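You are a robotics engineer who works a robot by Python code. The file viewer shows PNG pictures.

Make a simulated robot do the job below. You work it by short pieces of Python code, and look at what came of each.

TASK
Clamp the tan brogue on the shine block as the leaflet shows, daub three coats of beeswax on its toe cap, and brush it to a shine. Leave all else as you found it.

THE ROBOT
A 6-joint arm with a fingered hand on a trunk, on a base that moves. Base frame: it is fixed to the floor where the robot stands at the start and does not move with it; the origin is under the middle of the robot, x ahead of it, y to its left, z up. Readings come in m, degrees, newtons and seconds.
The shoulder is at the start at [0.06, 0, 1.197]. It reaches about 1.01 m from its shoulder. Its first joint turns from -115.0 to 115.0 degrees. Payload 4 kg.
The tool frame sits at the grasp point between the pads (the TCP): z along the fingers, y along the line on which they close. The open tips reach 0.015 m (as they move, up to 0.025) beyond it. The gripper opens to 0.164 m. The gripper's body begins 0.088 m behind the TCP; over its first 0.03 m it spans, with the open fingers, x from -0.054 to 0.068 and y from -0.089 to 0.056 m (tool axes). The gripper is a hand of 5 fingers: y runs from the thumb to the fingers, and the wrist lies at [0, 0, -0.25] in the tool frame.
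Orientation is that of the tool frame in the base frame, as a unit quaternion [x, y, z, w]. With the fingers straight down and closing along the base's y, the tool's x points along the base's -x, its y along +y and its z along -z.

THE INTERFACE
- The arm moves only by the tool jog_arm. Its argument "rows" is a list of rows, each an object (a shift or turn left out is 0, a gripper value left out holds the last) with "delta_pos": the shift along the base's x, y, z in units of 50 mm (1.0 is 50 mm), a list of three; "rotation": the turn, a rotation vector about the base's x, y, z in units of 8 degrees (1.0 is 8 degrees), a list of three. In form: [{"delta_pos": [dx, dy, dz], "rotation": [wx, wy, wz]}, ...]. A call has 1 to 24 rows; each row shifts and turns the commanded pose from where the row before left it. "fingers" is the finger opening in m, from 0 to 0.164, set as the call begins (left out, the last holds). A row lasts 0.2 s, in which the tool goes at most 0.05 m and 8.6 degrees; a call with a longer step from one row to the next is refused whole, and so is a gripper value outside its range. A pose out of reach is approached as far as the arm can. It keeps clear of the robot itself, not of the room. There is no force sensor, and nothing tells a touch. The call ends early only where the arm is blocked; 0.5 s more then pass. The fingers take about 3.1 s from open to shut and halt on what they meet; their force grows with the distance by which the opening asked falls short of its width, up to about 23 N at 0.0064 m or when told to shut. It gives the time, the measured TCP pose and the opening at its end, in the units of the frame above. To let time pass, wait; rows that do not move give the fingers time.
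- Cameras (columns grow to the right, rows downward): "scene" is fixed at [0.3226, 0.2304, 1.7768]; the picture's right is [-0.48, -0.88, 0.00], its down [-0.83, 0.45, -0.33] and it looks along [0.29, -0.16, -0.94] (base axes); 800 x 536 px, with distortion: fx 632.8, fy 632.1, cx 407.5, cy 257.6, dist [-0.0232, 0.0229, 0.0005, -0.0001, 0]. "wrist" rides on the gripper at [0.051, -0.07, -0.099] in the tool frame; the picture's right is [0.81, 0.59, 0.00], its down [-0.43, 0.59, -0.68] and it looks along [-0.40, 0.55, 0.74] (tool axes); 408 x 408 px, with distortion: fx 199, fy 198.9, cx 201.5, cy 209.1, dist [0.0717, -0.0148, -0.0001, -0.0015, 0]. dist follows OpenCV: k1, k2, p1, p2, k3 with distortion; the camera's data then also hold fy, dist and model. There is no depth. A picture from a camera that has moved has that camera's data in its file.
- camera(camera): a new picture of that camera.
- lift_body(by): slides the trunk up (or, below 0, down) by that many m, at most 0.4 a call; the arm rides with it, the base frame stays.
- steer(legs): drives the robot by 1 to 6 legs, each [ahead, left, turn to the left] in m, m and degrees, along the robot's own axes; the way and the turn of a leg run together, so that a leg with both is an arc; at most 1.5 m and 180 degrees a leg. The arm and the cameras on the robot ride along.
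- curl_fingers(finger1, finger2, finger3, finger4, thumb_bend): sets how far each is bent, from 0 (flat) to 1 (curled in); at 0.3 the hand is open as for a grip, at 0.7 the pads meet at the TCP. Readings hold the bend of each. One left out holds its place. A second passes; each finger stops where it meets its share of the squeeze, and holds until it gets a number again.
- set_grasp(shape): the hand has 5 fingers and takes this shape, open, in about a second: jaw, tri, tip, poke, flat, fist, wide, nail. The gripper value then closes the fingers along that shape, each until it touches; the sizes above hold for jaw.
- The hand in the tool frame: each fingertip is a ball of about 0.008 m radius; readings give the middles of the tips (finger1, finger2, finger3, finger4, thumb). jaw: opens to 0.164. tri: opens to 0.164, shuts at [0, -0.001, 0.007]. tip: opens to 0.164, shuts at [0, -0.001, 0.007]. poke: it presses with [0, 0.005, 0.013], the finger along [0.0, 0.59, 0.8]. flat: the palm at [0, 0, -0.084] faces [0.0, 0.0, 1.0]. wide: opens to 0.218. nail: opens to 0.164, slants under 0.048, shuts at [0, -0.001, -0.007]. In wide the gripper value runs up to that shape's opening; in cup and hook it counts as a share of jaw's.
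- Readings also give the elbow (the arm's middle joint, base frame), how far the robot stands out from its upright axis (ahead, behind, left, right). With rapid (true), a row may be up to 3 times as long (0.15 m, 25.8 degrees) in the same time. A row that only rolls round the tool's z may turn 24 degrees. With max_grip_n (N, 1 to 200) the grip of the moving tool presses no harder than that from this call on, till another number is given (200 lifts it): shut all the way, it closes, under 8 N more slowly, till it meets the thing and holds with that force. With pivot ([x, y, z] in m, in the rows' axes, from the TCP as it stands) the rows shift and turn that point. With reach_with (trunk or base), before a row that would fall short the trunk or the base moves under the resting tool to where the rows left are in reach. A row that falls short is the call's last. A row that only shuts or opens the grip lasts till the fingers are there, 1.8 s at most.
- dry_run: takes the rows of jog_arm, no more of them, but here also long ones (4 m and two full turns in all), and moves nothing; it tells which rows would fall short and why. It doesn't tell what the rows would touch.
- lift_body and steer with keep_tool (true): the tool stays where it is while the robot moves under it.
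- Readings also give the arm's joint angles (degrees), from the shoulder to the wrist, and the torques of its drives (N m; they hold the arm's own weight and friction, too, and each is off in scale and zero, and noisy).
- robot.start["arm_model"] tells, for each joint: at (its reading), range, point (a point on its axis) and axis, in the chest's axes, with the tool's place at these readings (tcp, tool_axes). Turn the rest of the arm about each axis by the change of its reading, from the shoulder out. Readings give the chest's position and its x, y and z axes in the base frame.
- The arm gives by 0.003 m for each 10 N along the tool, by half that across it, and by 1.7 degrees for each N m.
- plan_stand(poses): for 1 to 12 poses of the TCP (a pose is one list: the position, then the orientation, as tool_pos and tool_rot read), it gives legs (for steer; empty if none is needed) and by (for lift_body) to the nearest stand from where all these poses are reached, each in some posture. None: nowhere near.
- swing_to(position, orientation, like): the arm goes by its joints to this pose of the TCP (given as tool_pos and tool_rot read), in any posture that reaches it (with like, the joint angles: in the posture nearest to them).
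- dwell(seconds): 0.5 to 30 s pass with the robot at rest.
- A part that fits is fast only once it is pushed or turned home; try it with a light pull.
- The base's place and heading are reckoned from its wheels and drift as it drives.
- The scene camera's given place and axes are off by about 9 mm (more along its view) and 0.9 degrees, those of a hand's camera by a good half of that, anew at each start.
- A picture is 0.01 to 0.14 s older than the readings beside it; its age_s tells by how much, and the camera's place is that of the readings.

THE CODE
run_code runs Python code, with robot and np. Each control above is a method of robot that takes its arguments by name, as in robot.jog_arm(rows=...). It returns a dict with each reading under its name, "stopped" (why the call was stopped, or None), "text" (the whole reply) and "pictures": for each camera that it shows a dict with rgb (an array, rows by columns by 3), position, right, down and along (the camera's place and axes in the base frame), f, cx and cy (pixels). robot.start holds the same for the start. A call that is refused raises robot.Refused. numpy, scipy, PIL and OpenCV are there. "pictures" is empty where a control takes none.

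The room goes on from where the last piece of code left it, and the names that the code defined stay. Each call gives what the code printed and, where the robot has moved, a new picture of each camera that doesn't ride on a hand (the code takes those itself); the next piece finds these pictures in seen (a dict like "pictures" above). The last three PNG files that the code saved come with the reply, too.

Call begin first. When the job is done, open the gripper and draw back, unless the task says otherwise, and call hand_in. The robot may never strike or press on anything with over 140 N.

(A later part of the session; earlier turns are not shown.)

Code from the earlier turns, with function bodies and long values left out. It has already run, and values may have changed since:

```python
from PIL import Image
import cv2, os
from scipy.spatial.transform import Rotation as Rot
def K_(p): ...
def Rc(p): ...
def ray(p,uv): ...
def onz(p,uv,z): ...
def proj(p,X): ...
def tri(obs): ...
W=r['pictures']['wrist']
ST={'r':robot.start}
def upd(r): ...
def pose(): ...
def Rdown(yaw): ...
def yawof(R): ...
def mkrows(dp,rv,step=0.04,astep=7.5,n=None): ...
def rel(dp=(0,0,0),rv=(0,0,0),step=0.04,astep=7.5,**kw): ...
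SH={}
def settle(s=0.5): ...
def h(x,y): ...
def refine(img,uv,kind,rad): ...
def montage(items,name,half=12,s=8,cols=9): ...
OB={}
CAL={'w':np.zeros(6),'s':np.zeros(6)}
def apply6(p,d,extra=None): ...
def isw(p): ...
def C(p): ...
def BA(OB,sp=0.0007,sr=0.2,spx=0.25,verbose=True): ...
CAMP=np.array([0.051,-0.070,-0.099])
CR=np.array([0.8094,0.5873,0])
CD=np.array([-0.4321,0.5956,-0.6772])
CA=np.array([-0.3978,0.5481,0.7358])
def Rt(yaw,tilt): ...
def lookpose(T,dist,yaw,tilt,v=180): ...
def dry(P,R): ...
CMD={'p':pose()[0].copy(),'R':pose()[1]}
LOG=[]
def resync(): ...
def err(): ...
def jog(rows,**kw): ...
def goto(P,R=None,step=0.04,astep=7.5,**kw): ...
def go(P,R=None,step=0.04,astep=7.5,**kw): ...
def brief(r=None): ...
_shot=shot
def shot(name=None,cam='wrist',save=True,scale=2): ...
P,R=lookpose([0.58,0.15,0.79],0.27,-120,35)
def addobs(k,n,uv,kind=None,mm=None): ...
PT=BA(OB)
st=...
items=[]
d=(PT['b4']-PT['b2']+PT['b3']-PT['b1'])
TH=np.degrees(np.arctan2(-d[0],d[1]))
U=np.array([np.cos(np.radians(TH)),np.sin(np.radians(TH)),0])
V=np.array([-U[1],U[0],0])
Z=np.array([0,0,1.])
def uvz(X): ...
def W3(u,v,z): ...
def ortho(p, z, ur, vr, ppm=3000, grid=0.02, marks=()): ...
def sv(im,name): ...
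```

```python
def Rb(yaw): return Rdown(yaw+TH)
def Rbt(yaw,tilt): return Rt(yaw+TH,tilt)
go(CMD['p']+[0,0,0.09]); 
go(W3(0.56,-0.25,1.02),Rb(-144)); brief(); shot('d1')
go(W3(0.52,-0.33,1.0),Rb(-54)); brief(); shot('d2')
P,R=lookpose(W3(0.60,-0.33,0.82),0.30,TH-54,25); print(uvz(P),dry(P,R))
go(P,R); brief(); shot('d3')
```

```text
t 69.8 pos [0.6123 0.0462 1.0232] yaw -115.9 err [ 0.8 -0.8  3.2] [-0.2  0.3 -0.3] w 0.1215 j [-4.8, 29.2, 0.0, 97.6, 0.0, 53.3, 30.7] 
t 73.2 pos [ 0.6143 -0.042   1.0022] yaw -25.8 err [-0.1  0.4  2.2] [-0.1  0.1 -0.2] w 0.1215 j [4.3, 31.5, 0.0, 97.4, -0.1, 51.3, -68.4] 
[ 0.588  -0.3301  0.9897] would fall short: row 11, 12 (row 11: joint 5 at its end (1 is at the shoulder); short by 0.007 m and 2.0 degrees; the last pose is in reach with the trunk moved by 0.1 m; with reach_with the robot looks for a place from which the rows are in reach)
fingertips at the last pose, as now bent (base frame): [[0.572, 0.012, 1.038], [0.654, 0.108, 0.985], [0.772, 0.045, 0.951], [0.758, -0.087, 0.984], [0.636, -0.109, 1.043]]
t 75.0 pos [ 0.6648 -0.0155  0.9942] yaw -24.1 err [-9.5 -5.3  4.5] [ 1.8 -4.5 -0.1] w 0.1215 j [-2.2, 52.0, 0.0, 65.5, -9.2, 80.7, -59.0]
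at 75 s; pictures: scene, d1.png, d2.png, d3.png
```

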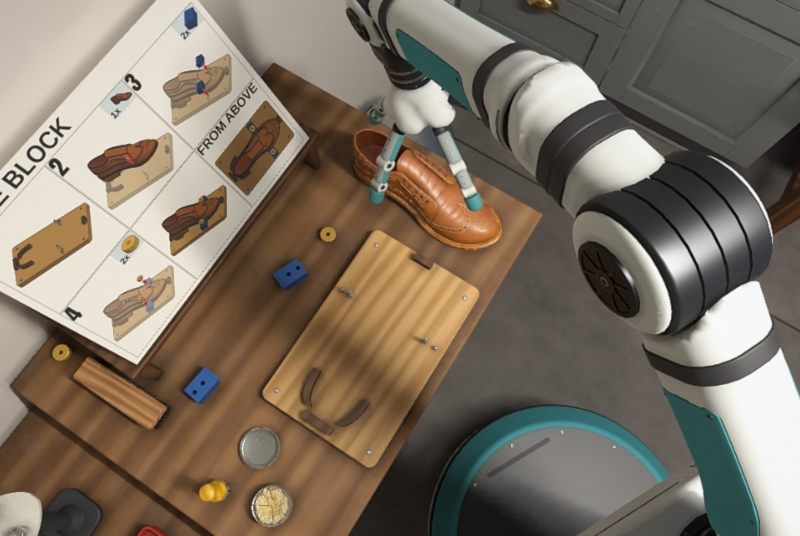

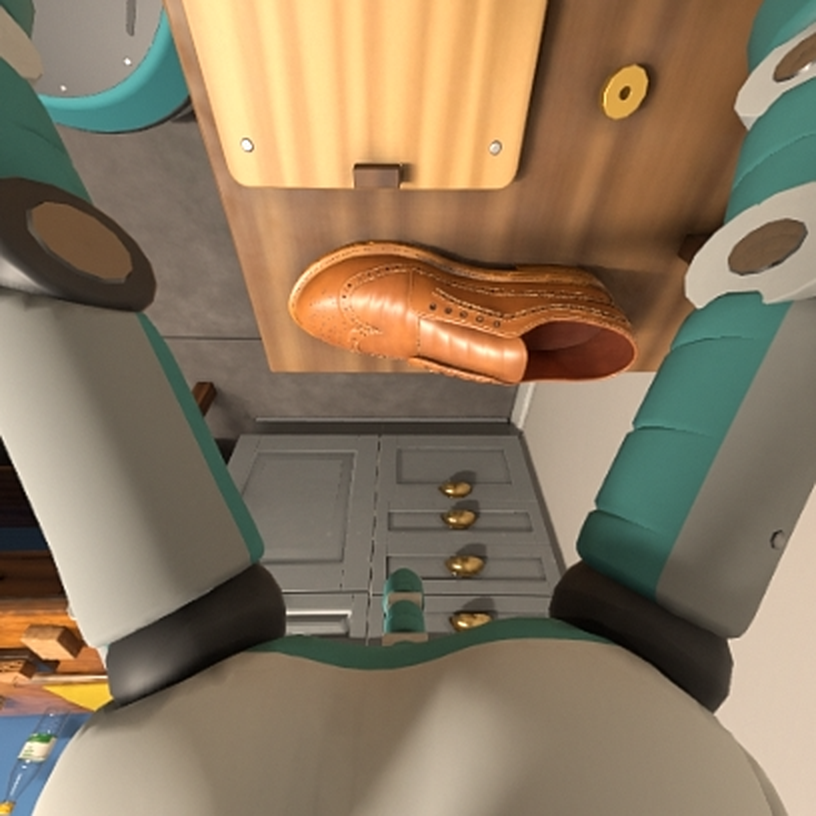

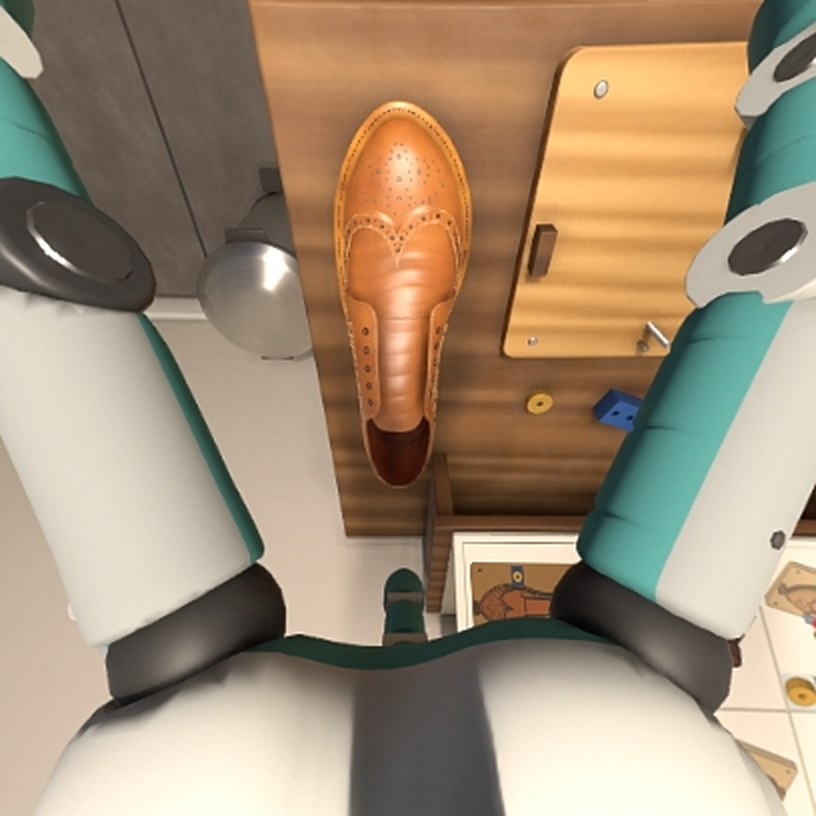

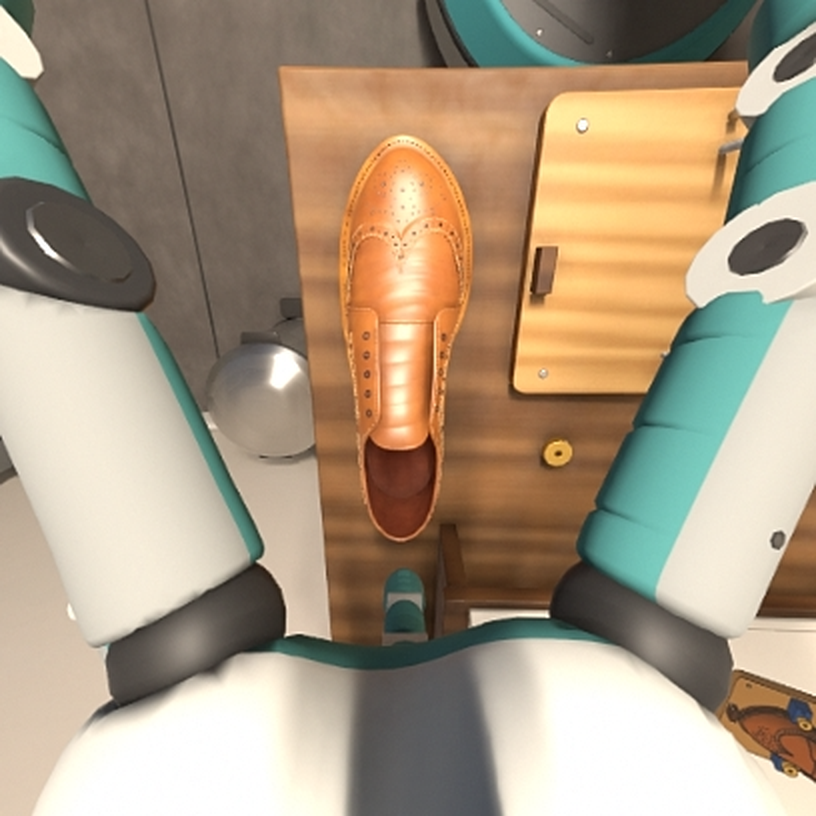

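```python
resync()
r=goto(W3(0.55,-0.36,1.02),Rb(-20)); print(r['text'][:200]); settle(); brief()
go(W3(0.58,-0.42,0.97),Rb(36)); brief(); shot('d4')
go(W3(0.60,-0.37,1.02),Rb(36)); brief(); shot('d5')
ims=[ortho(C(n),0.795,(0.43,0.78),(-0.41,-0.26),ppm=2600,grid=0.02) for n in ['S0','d2','d3','d4']]
sv(np.hstack(ims),'o')
```

```text
t: 77.2
tool_pos: [0.6543, -0.0545, 1.0215]
tool_rot: [-0.075, 0.997, 0.0, 0.001]
width: 0.1215
shape: fingers
bend: [0.1, 0.0, 0.0, 0.1, 0.0]
fingertips: [[0.1087, -0.0362, -0.0093], [0.069, 0.0949, 
t 77.7 pos [ 0.6543 -0.0545  1.0213] yaw 8.6 err [-0.8  0.   1.3] [ 0.  -0.1  0.2] w 0.1215 j [5.4, 35.5, 0.0, 87.9, 0.1, 56.6, -104.1] 
t 80.4 pos [ 0.7094 -0.0924  0.9699] yaw 64.7 err [-0.6  0.6 -0.1] [-0.4  0.4  0.2] w 0.1215 j [8.1, 48.6, 0.0, 73.0, -0.4, 58.6, -162.5] 
t 81.8 pos [ 0.7038 -0.0382  1.0221] yaw 64.6 err [-0.   1.3  2.1] [-0.4  0.3  0.1] w 0.1215 j [3.4, 42.9, 0.0, 75.1, -0.4, 62.3, -157.8]
at 82 s; pictures: scene, d4.png, d5.png, o.png
```

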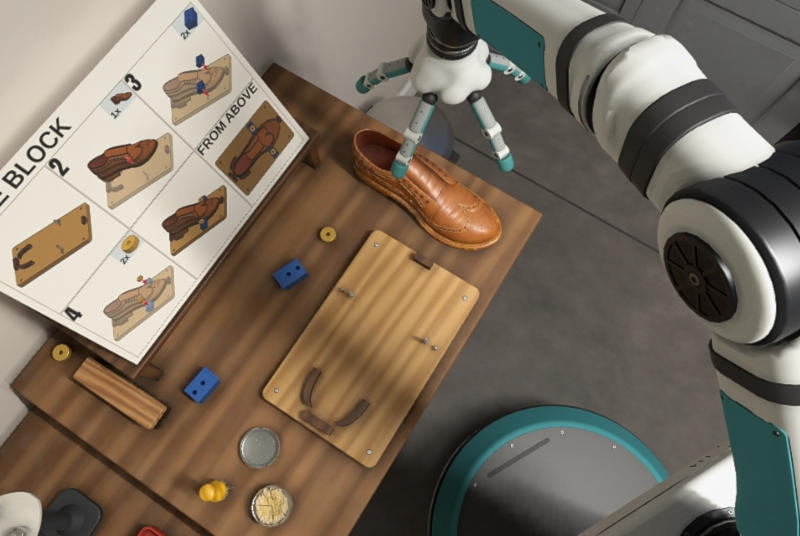

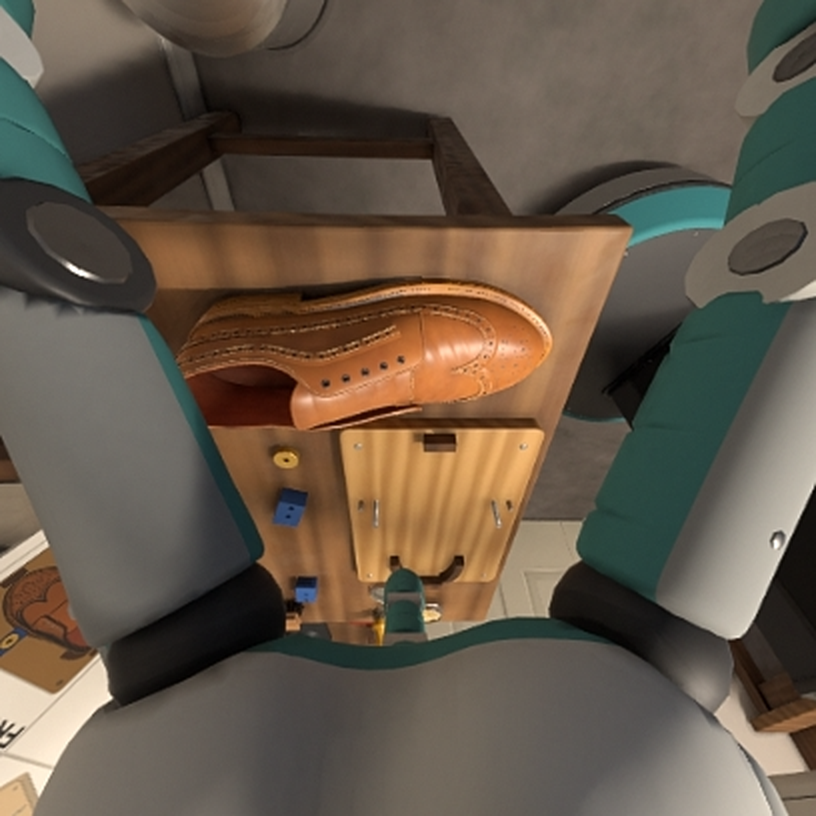

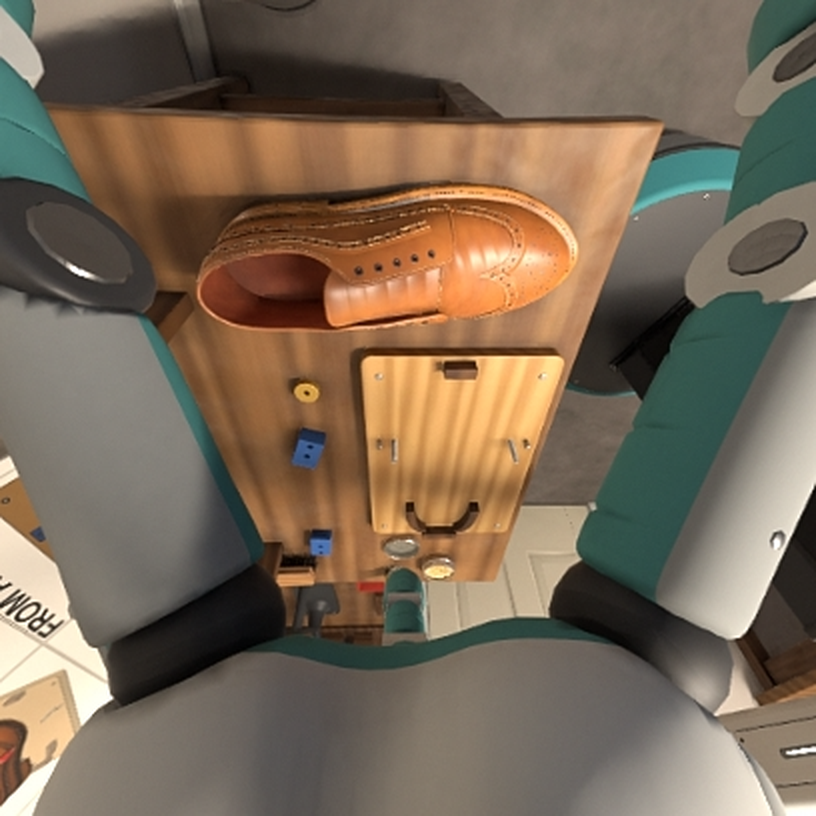

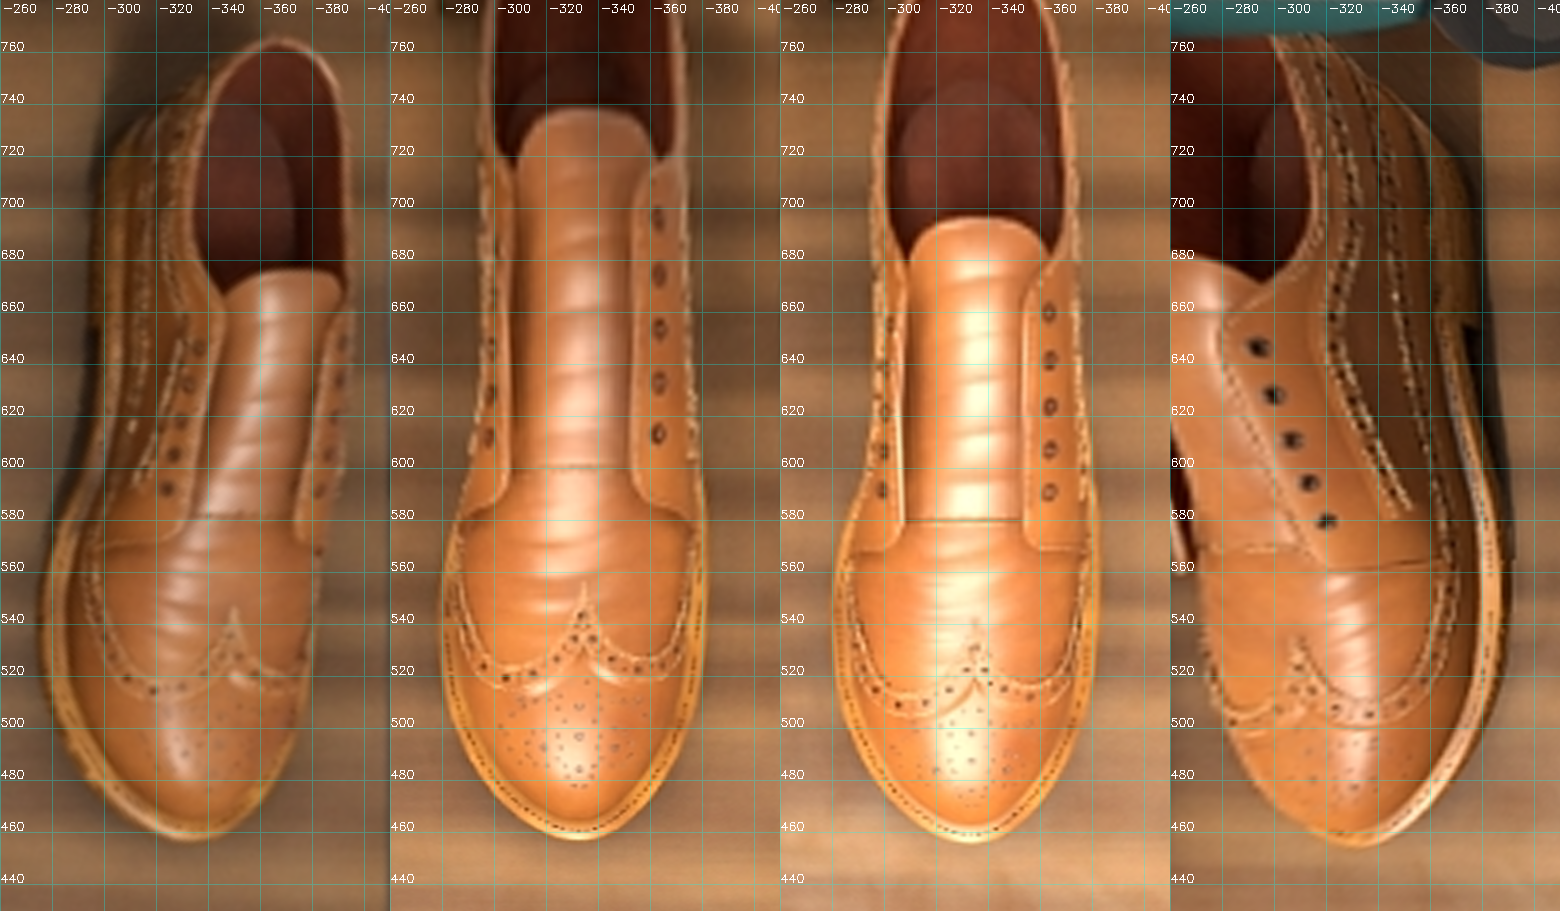

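```python
def autoobs(n,keys):
    it=[]
    for k in keys:
        uv=proj(C(n),PT[k])[0]; it.append(addobs(k,n,uv))
    return it
it=autoobs('d1',['b1','b2','nut1'])+autoobs('d2',['b1','b2','nut1'])+autoobs('d3',['b1','b2','nut1'])+autoobs('d4',['b1','b2','nut1'])+autoobs('d5',['b1','b2','nut1'])
eR={'d2':[(366,331),(366,351),(367,371),(368,386),(370,403)],'d3':[(366,336),(366,355),(367,375),(368,394),(369,413)],'d4':[(401,359),(384,365),(365,371),(346,378),(326,383)],'d5':[(432,254),(415,258),(398,263),(379,267),(359,271)]}
eL={'d1':[(433,307),(448,311),(464,315),(481,319),(497,323)],'b5':[(345,441),(357,449),(371,459),(384,469),(399,480)],'c1':[(183,61),(157,69),(129,76),(99,82),(66,88)]}
for nm,E in (('eR',eR),('eL',eL)):
    for i in (0,2,4):
        OB[nm+str(i)]={n:refine(SH[n]['rgb'],h(*E[n][i]),'darkY',3.5 if n!='c1' else 5) for n in E}
        it+=[(nm+str(i)+n,SH[n]['rgb'],h(*E[n][i]),[OB[nm+str(i)][n]]) for n in E]
montage(it,'m',half=9,s=7,cols=10)
PT.update(BA(OB,verbose=False)); print(CAL['w'][:3]*1000,np.degrees(CAL['w'][3:]))
for k in PT: print(k,uvz(PT[k]))
for k,v in {'wing':{'d2':(397,266),'d3':(402,272),'d5':(478,277),'d4':(450,370),'d1':(378,333)},'corner':{'d1':(270,371),'d3':(279,67),'d4':(632,227),'d5':(662,122)},'tonguebase':{'d2':(403,319),'d3':(404,323),'d5':(442,290)}}.items():
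    X,e=tri([(C(n),h(*uv)) for n,uv in v.items()]); print(k,uvz(X),np.round(e,1).tolist()); PT[k]=X
zt=0.810
ims=[ortho(C(n),zt,(0.47,0.60),(-0.01,0.10),ppm=3500,grid=0.01) for n in ['S0','a5','b1','b6']]
ims2=[ortho(C(n),zt,(0.49,0.58),(-0.28,-0.17),ppm=3500,grid=0.01) for n in ['d1','d3','b6','c1']]
sv(np.vstack([np.hstack(ims),np.hstack([i[:,:ims[0].shape[1]] for i in ims2])[:,:np.hstack(ims).shape[1]]]) if ims[0].shape[1]==ims2[0].shape[1] else np.hstack(ims),'o')
sv(np.hstack(ims2),'o2')
```

```text
[ -2.445    0.8474 -10.5895] [-0.3259  0.4939 -0.2569]
b2 [ 0.452  -0.2136  0.7979]
b1 [ 0.6221 -0.2134  0.7975]
b3 [0.4522 0.0664 0.7986]
b4 [0.6221 0.0668 0.7979]
nut1 [ 0.7012 -0.1871  0.7924]
c1a [ 0.7072 -0.111   0.8007]
c1b [ 0.7136 -0.0942  0.8007]
studB [ 0.4676 -0.1184  0.8297]
pinB [ 0.4495 -0.1185  0.8083]
studA [ 0.6058 -0.1187  0.8287]
pinA [ 0.6245 -0.118   0.807 ]
eR0 [ 0.5804 -0.3582  0.852 ]
eR2 [ 0.6038 -0.3573  0.8653]
eR4 [ 0.6282 -0.3559  0.8758]
eL0 [ 0.5818 -0.3047  0.8471]
eL2 [ 0.6047 -0.3065  0.8554]
eL4 [ 0.6282 -0.308   0.8663]
wing [ 0.5406 -0.3345  0.8332] [[0.0, 0.2], [-0.9, 0.1], [1.1, -0.5], [1.0, 0.7], [1.6, -0.9]]
corner [ 0.4164 -0.4172  0.7762] [[0.7, -0.4], [-0.4, -0.3], [-0.4, 0.5], [1.5, -0.5]]
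tonguebase [ 0.5713 -0.3313  0.8505] [[-0.7, -0.0], [0.4, -0.5], [-0.5, 0.3]]
at 82 s; pictures: m.png, o.png, o2.png
```

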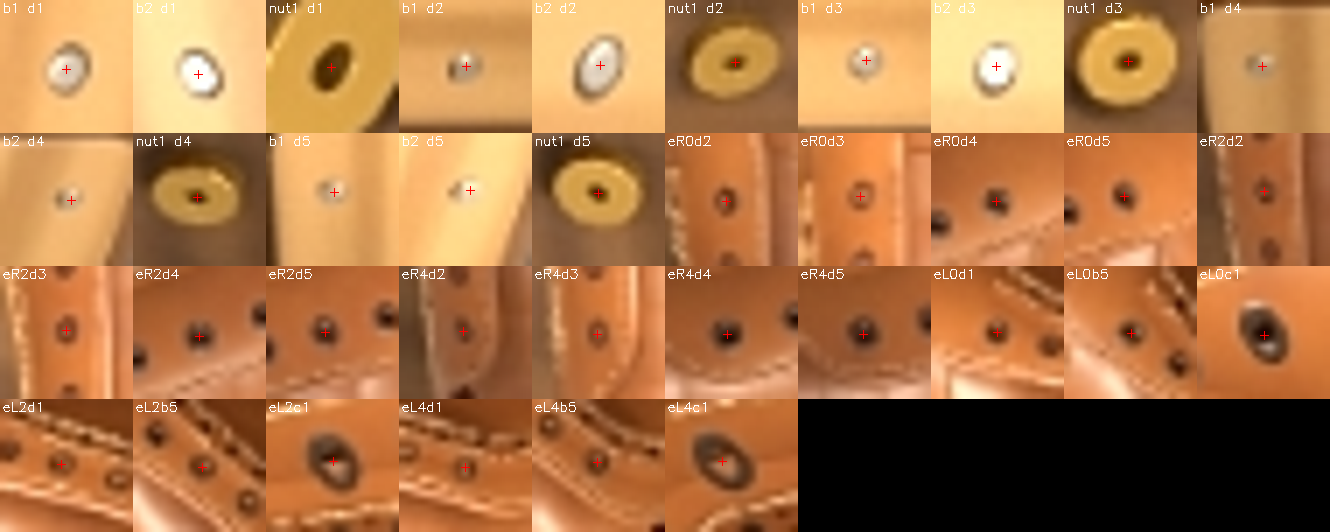

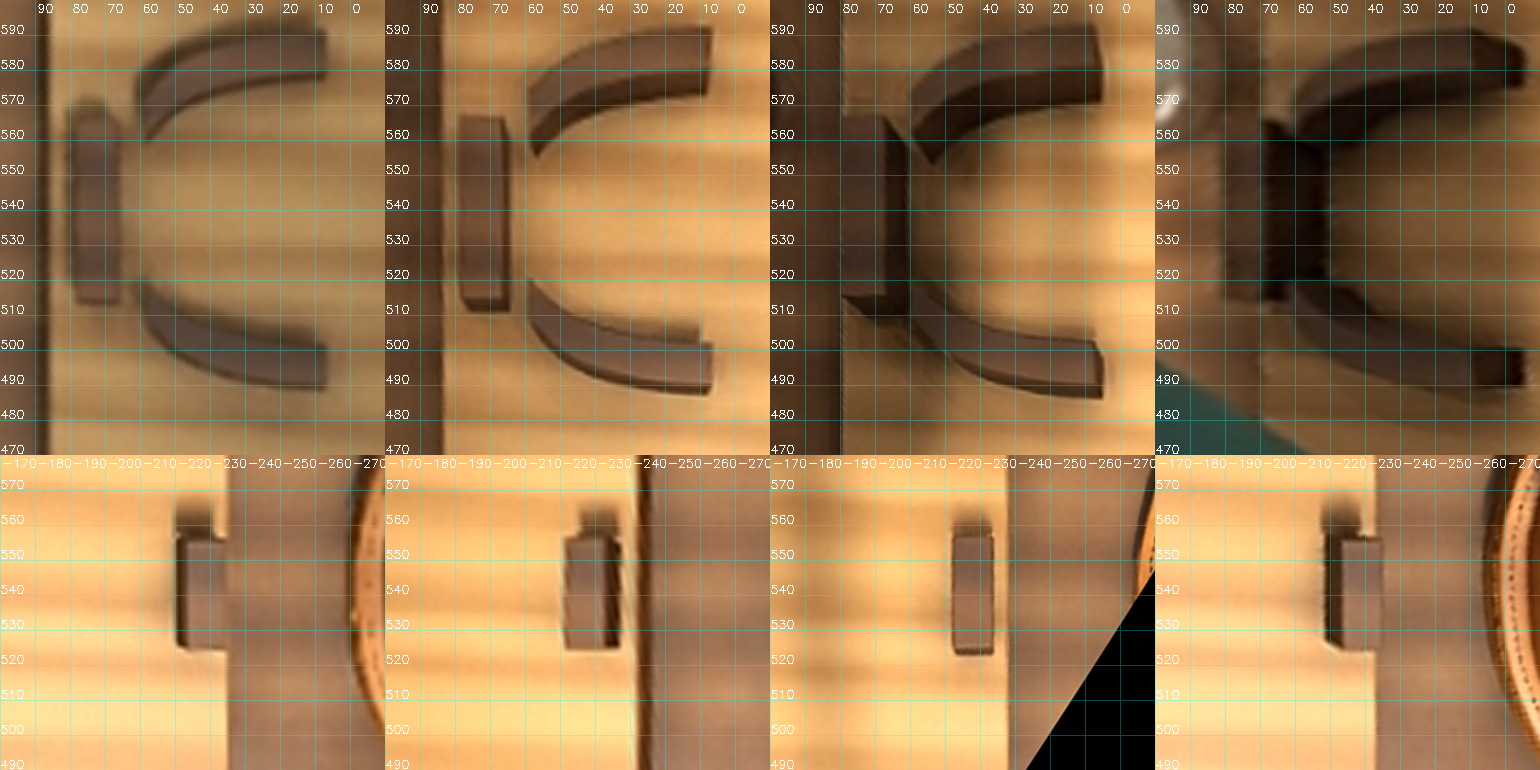

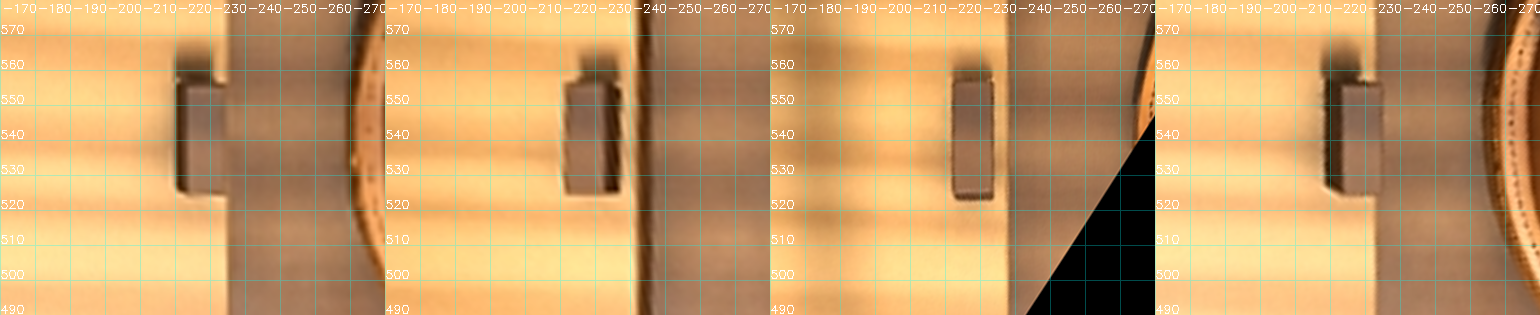

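```python
ZT=0.778
ims=[ortho(C(n),ZT,(0.62,0.78),(-0.39,-0.28),ppm=3500,grid=0.01) for n in ['d1','b5','d4','d5']]
sv(np.hstack(ims),'o')
def crop(n,box,s=6,name=None):
    p=SH[n] if isinstance(n,str) else n
    im=np.array(Image.fromarray(p['rgb']).crop(box).resize(((box[2]-box[0])*s,(box[3]-box[1])*s),Image.BICUBIC))
    for x in range(int(np.ceil(box[0]/10))*10,box[2],10):
        X=int((x-box[0]+.5)*s); cv2.line(im,(X,0),(X,6),(0,255,255),1); cv2.putText(im,str(x),(X-10,18),0,0.35,(0,255,255),1)
    for y in range(int(np.ceil(box[1]/10))*10,box[3],10):
        Y=int((y-box[1]+.5)*s); cv2.line(im,(0,Y),(6,Y),(0,255,255),1); cv2.putText(im,str(y),(8,Y+4),0,0.35,(0,255,255),1)
    if name: sv(im,name)
    return im
def vplane(p,v,ur,zr,ppm=3000,grid=0.01,axis='u'):
    us=np.arange(ur[0],ur[1],1/ppm); zs=np.arange(zr[1],zr[0],-1/ppm); zz,uu=np.meshgrid(zs,us,indexing='ij')
    A,B=(U,V) if axis=='u' else (V,U)
    X=uu[...,None]*A+v*B+zz[...,None]*Z
    c=(X-p['position'])@Rc(p); x=c[...,0]/c[...,2]; y=c[...,1]/c[...,2]; k1,k2,p1,p2,k3=p['dist']; r2=x*x+y*y; g=1+k1*r2+k2*r2*r2
    mx=(x*g+2*p1*x*y+p2*(r2+2*x*x))*p['f']+p['cx']; my=(y*g+p1*(r2+2*y*y)+2*p2*x*y)*p['fy']+p['cy']
    mx[(c[...,2]<=0)|(r2>3)]=-9
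    im=cv2.remap(p['rgb'],mx.astype(np.float32),my.astype(np.float32),cv2.INTER_CUBIC); ov=im.copy()
    for u in np.arange(np.ceil(ur[0]/grid)*grid,ur[1],grid):
        x=int(round((u-ur[0])*ppm)); cv2.line(ov,(x,0),(x,im.shape[0]),(0,255,255),1)
        for I in (im,ov): cv2.putText(I,'%d'%round(u*1000),(x+2,12),0,0.35,(255,255,255),1)
    for z in np.arange(np.ceil(zr[0]/grid)*grid,zr[1],grid):
        y=int(round((zr[1]-z)*ppm)); cv2.line(ov,(0,y),(im.shape[1],y),(0,255,255),1)
        for I in (im,ov): cv2.putText(I,'%d'%round(z*1000),(0,y-2),0,0.35,(255,255,255),1)
    return cv2.addWeighted(im,0.75,ov,0.25,0)
sv(np.vstack([vplane(C(n),-0.333,(0.43,0.78),(0.74,0.92),ppm=3000) for n in ['b5','d4']]),'o2')
```

```text
at 82 s; pictures: o.png, o2.png
```

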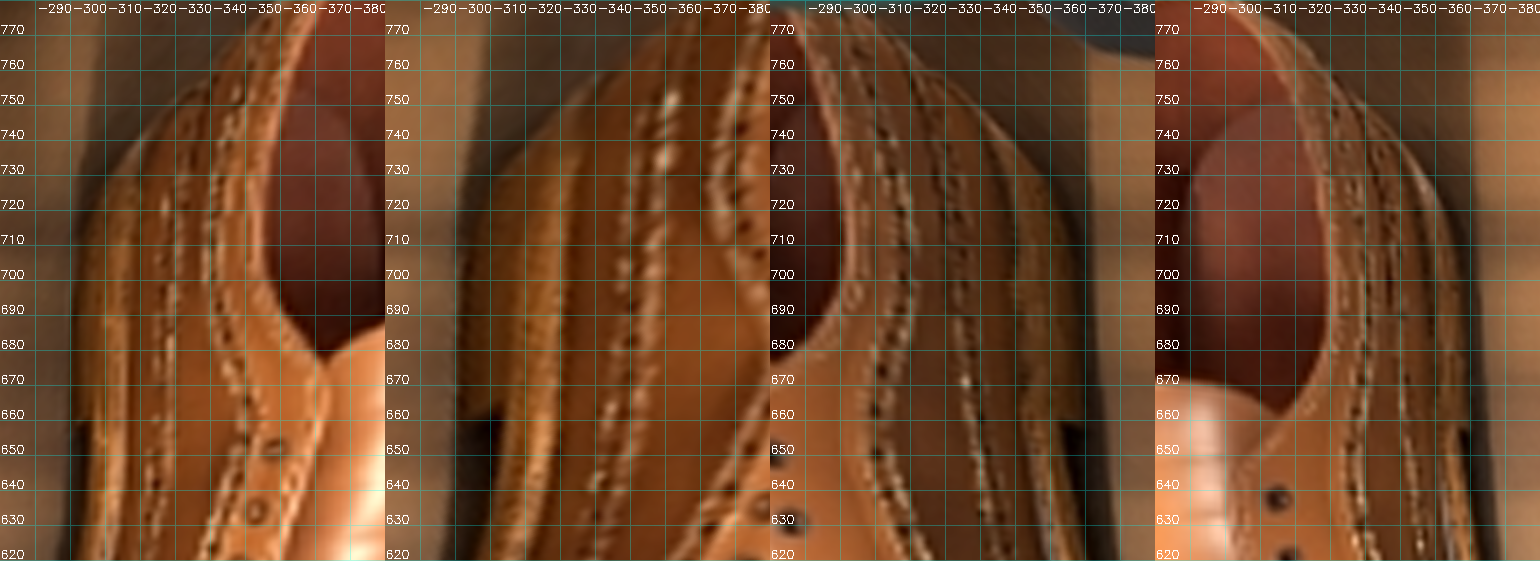

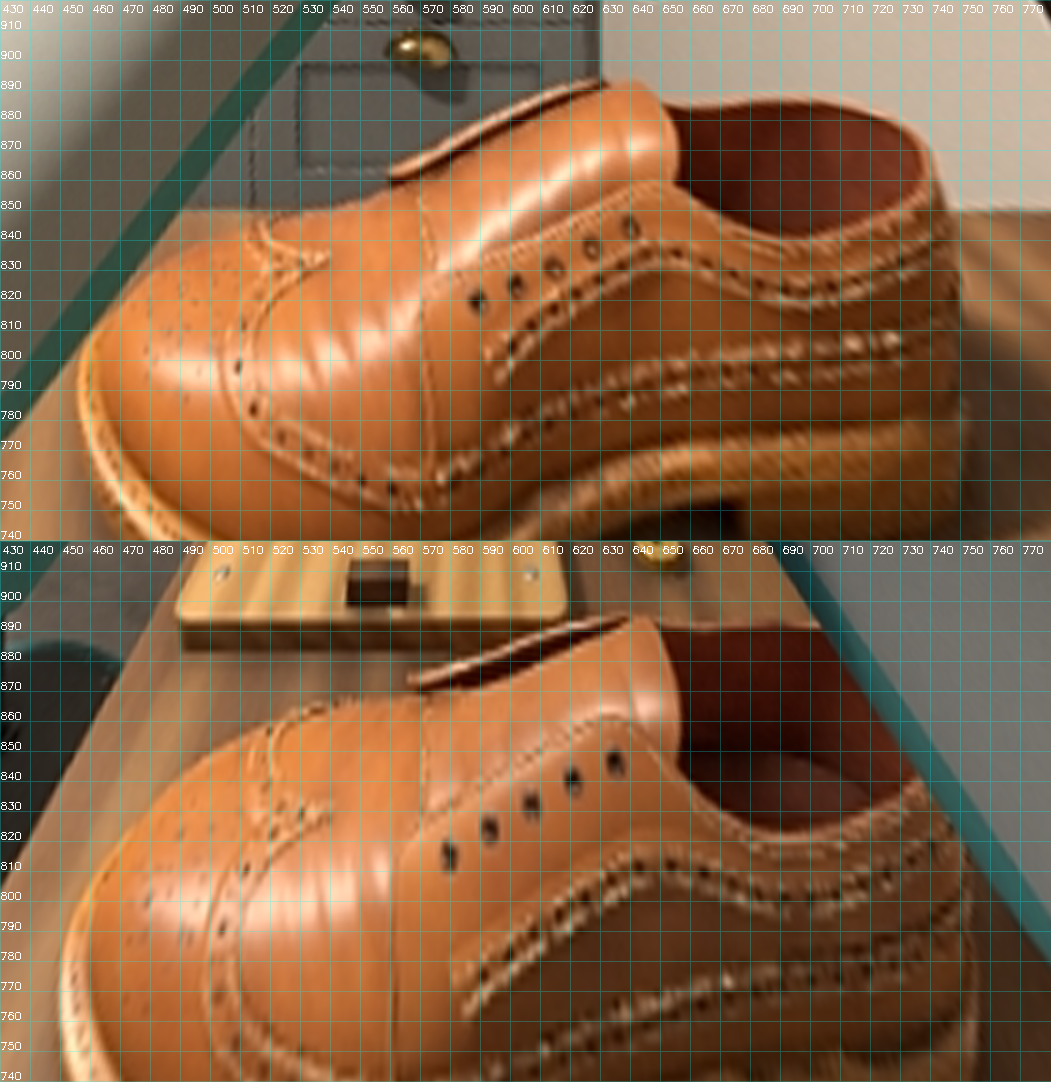

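```python
go(W3(0.55,-0.25,1.02),Rb(-60)); brief()
def tips(): return np.array(ST['r']['fingertips'])
def grip(w,n=1,**kw):
    r=jog([{'delta_pos':[0,0,0]}]*n,fingers=w,**kw); return r
def toolcam():
    p={'position':CAMP,'right':CR,'down':CD,'along':CA,'f':199.,'fy':198.9,'cx':201.5,'cy':209.1,'dist':W['dist']}
    return apply6(p,CAL['w'])
def drawtips(p,s=2):
    im=cv2.resize(p['rgb'],None,fx=s,fy=s,interpolation=cv2.INTER_CUBIC); tc=toolcam()
    for t in p['tips']:
        uv=proj(tc,t)[0]; d=np.linalg.norm(t-tc['position']); 
        if (t-tc['position'])@tc['along']>0.02: cv2.circle(im,(int((uv[0]+.5)*s),int((uv[1]+.5)*s)),int(0.008/d*199*s),(255,0,0),1)
    uv=proj(tc,[0,0,0])[0]; cv2.drawMarker(im,(int((uv[0]+.5)*s),int((uv[1]+.5)*s)),(255,255,0),cv2.MARKER_CROSS,9,1)
    return im
ims=[]
for sh in ['tri','tip','nail']:
    upd(robot.set_grasp(shape=sh)); print(sh,'open',ST['r']['width'],ST['r']['bend'],tips().round(4).tolist())
    for w in [0.08,0.04,0.025]:
        grip(w); settle(); print('  ',w,ST['r']['width'],ST['r']['bend'],tips().round(4).tolist())
        if w in(0.04,): ims.append(drawtips(shot()))
    grip(0.164)
sv(np.hstack(ims)[100:700],'o')
```

```text
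t 85.5 pos [0.5998 0.0458 1.0191] yaw -31.4 err [-2.9  3.6 -0.9] [0.2 0.2 0.1] w 0.1215 j [-4.6, 27.8, 0.0, 100.5, 0.2, 51.8, -54.1] 
tri open 0.1636 [0.0, 0.29, 0.29, 0.0, 0.13] [[0.1131, -0.0357, -0.0111], [0.0531, 0.0743, 0.0054], [-0.0536, 0.0736, 0.0056], [-0.1132, -0.0369, -0.0113], [0.0003, -0.0901, 0.0052]]
   0.08 0.079 [0.0, 0.51, 0.51, 0.0, 0.51] [[0.1107, -0.036, -0.0087], [0.0281, 0.0381, 0.0075], [-0.0282, 0.0381, 0.0072], [-0.1132, -0.0369, -0.0113], [-0.0001, -0.0478, 0.0073]]
   0.04 0.0416 [0.0, 0.6, 0.6, 0.0, 0.6] [[0.1128, -0.0355, -0.0106], [0.0172, 0.0228, 0.006], [-0.0168, 0.023, 0.0067], [-0.1137, -0.0364, -0.0105], [0.0002, -0.0284, 0.006]]
   0.025 0.0259 [0.0, 0.64, 0.64, 0.0, 0.64] [[0.1122, -0.0359, -0.0113], [0.0121, 0.0164, 0.0064], [-0.0127, 0.0176, 0.0059], [-0.1125, -0.0369, -0.0109], [-0.0005, -0.0214, 0.0072]]
tip open 0.1638 [0.0, 0.29, 0.3, 0.0, 0.3] [[0.1122, -0.0359, -0.0113], [0.053, 0.0729, 0.0073], [-0.0529, 0.0727, 0.0074], [-0.1125, -0.0369, -0.0109], [0.0006, -0.09, 0.0074]]
   0.08 0.0805 [0.0, 0.51, 0.51, 0.0, 0.5] [[0.1123, -0.036, -0.0111], [0.0277, 0.0396, 0.0067], [-0.0279, 0.0392, 0.0051], [-0.113, -0.0372, -0.0111], [0.0003, -0.0479, 0.0071]]
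   0.04 0.0401 [0.0, 0.6, 0.6, 0.0, 0.6] [[0.1123, -0.036, -0.0111], [0.0152, 0.0217, 0.0071], [-0.0164, 0.0231, 0.0074], [-0.1127, -0.0358, -0.0096], [0.0002, -0.0277, 0.0064]]
   0.025 0.0252 [0.0, 0.64, 0.64, 0.08, 0.64] [[0.1123, -0.036, -0.0111], [0.0126, 0.0151, 0.0058], [-0.0123, 0.0157, 0.0059], [-0.1092, -0.0358, -0.0074], [0.0, -0.0207, 0.0061]]
nail open 0.1633 [0.0, 0.3, 0.3, 0.08, 0.3] [[0.1123, -0.036, -0.0111], [0.0522, 0.0733, 0.0067], [-0.0527, 0.0738, 0.0071], [-0.1092, -0.0358, -0.0074], [-0.0003, -0.0906, 0.0067]]
   0.08 0.0799 [0.02, 0.51, 0.51, 0.0, 0.5] [[0.11, -0.0359, -0.008], [0.0277, 0.0386, 0.0054], [-0.0281, 0.0387, 0.0067], [-0.1122, -0.0366, -0.0095], [0.0, -0.0481, 0.007]]
   0.04 0.0396 [0.05, 0.66, 0.65, 0.0, 0.54] [[0.11, -0.0356, -0.008], [0.0163, 0.0223, -0.0079], [-0.0159, 0.0225, -0.0073], [-0.113, -0.0373, -0.0109], [0.0003, -0.0283, -0.0069]]
   0.025 0.025 [0.0, 0.7, 0.7, 0.05, 0.58] [[0.1119, -0.0361, -0.0106], [0.0121, 0.0167, -0.0081], [-0.0127, 0.0172, -0.0082], [-0.1089, -0.0354, -0.0076], [0.0001, -0.0201, -0.007]]
at 118 s; pictures: scene
```

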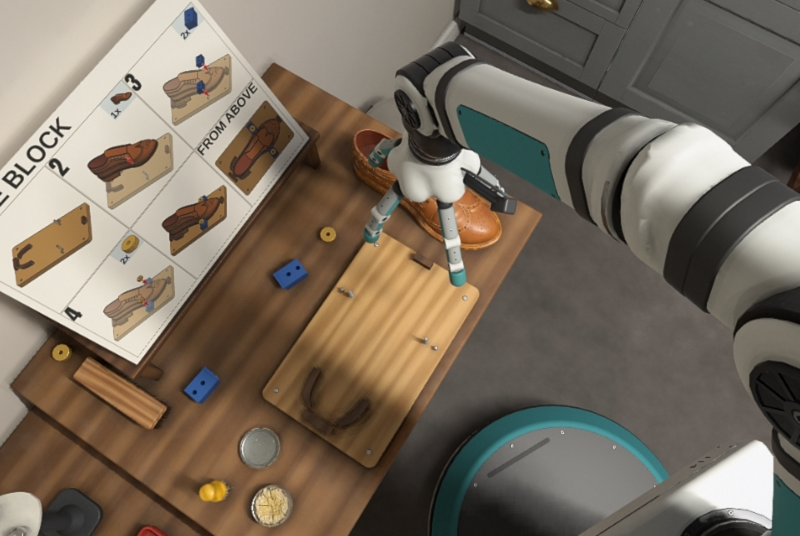

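View /workdir/runs/start0/o.png

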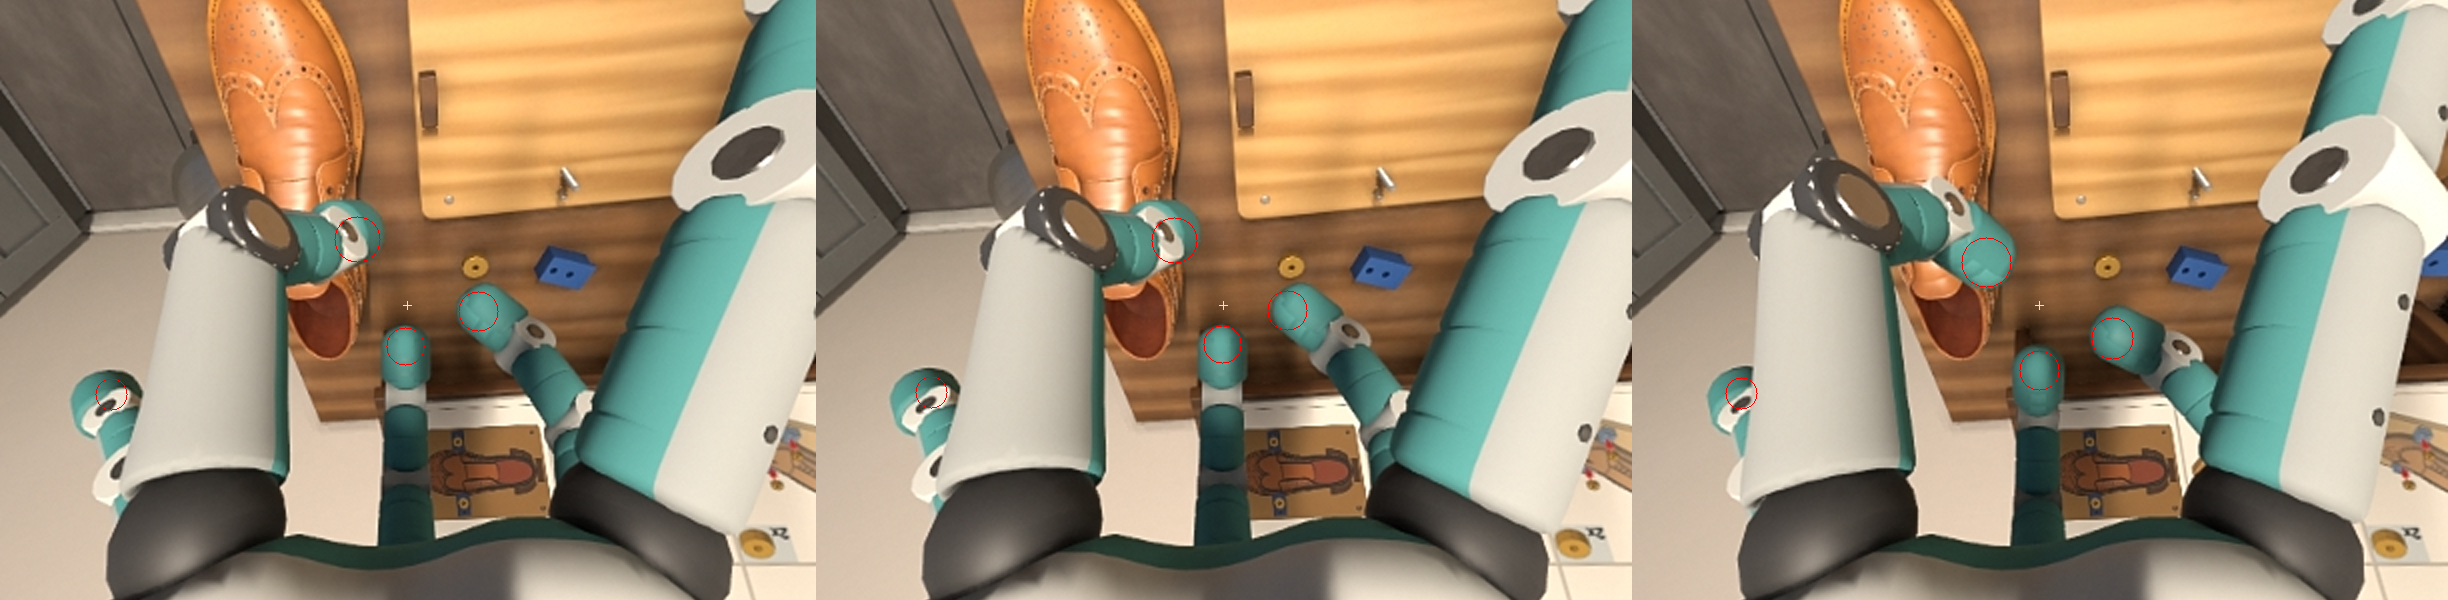

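```python
upd(robot.set_grasp(shape='tri'))
GS=W3(0.620,-0.325,0.822); RS=Rb(-180-0.74)
go(W3(0.60,-0.30,1.0),Rb(-120)); 
go(GS+[0,0,0.11],RS,step=0.02); brief(); shot('e1')
go(GS+[0,0,0.05],RS,step=0.01); brief(); shot('e2')
```

```text
t 124.0 pos [0.6979 0.0096 0.9318] yaw -151.9 err [-2.1 -0.  -0.2] [-0.1  0.1  0.4] w 0.1626 j [-0.9, 49.0, 0.0, 78.6, -0.1, 52.4, 62.9] 
t 126.1 pos [0.6988 0.0094 0.871 ] yaw -151.8 err [-1.2 -0.2 -1. ] [-0.1 -0.   0.5] w 0.1626 j [-0.8, 55.3, 0.0, 77.1, -0.2, 47.5, 62.8]
at 126 s; pictures: scene, e1.png, e2.png
```

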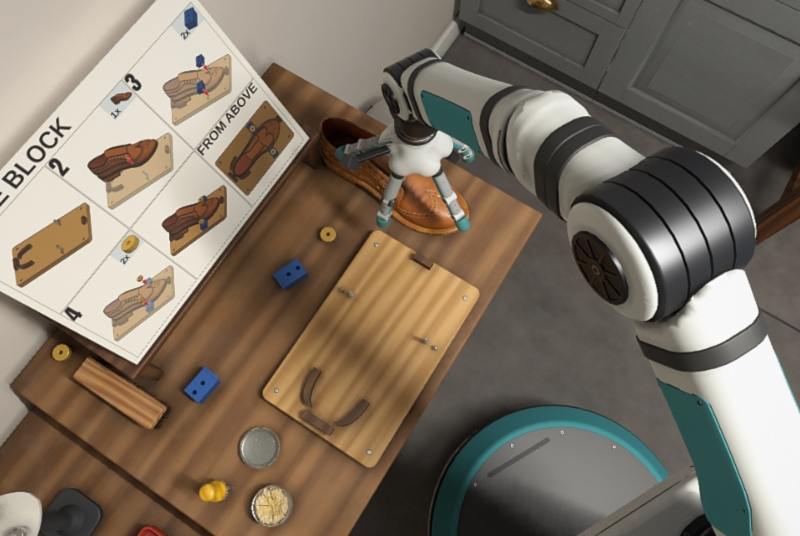

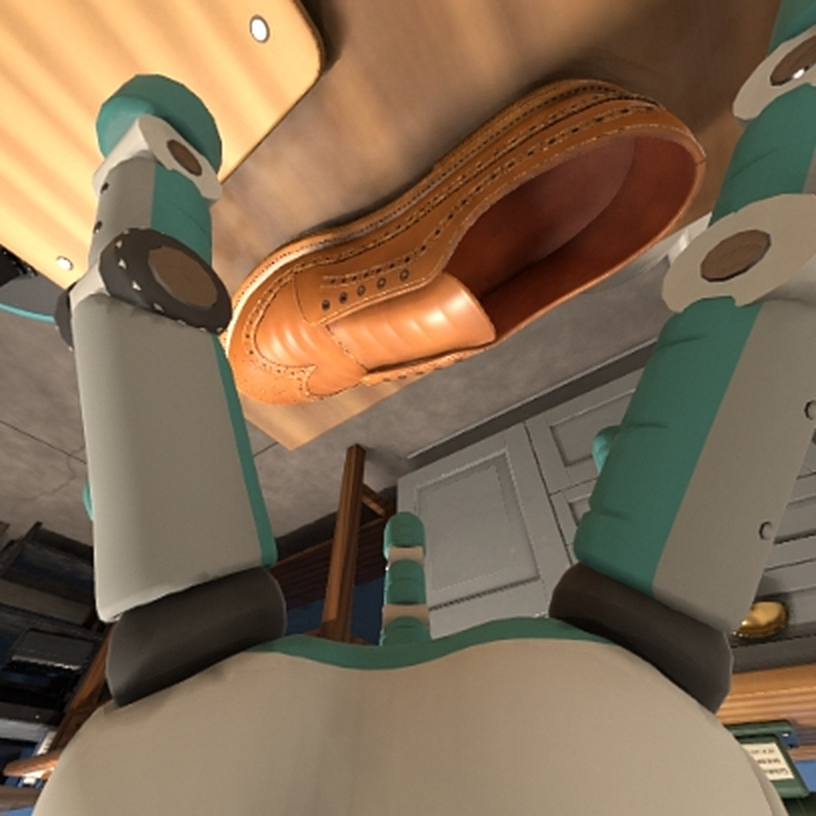

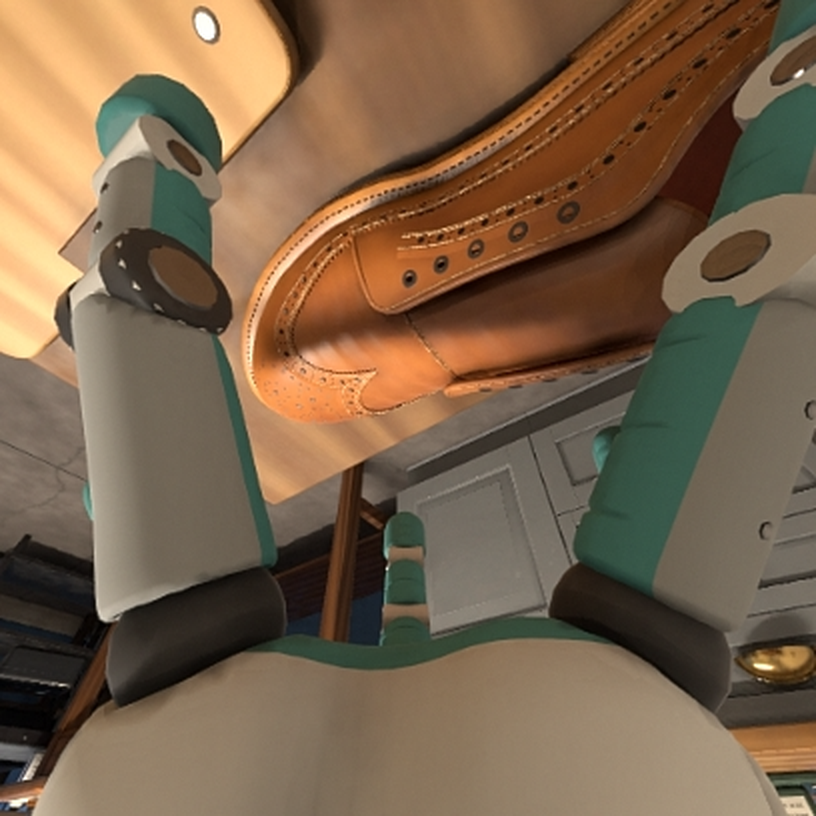

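```python
for n in ['e1','e2']:
    print(n,[(k,(proj(C(n),PT[k])[0]*2+.5).round(0).tolist()) for k in ['eL0','eL2','eL4','wing','b1','corner']])
s=shot('s1',cam='scene',save=False)
a=crop('S0',(290,90,560,290),4); b=crop('s1',(290,90,560,290),4); sv(np.vstack([a,b]),'o')
print(ST['r']['text'])
```

```text
e1 [('eL0', [325.0, 303.0]), ('eL2', [360.0, 288.0]), ('eL4', [401.0, 272.0]), ('wing', [313.0, 364.0]), ('b1', [257.0, 28.0]), ('corner', [291.0, 448.0])]
e2 [('eL0', [304.0, 377.0]), ('eL2', [348.0, 365.0]), ('eL4', [401.0, 354.0]), ('wing', [294.0, 436.0]), ('b1', [208.0, 31.0]), ('corner', [276.0, 503.0])]
t: 126.1
tool_pos: [0.6988, 0.0094, 0.871]
tool_rot: [0.97, 0.244, 0.0, 0.001]
width: 0.1626
shape: tri
bend: [0.0, 0.3, 0.3, 0.04, 0.3]
fingertips: [[0.1119, -0.0361, -0.0106], [0.0529, 0.0735, 0.0056], [-0.0526, 0.0728, 0.0059], [-0.1098, -0.0347, -0.0081], [-0.0004, -0.09, 0.0065]]
joint angles: [-0.8, 55.3, 0.0, 77.1, -0.2, 47.5, 62.8]
joint torques: [-0.54, -18.71, -1.43, -6.52, 0.21, -0.13, -0.04]
elbow: [0.375, 0.0056, 1.3666]
trunk travel left (down, up): [-0.725, 0.265]
robot x, y, heading: [0.0013, -0.0027, 0.1]
stands out: [0.795, 0.308, 0.308, 0.308]
chest position: [0.0031, 0.0012, 1.1976]
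chest axes: [[1.0, 0.0, -0.0022], [0.0, 1.0, -0.0009], [0.0022, 0.0009, 1.0]]
at 126 s; pictures: o.png
```

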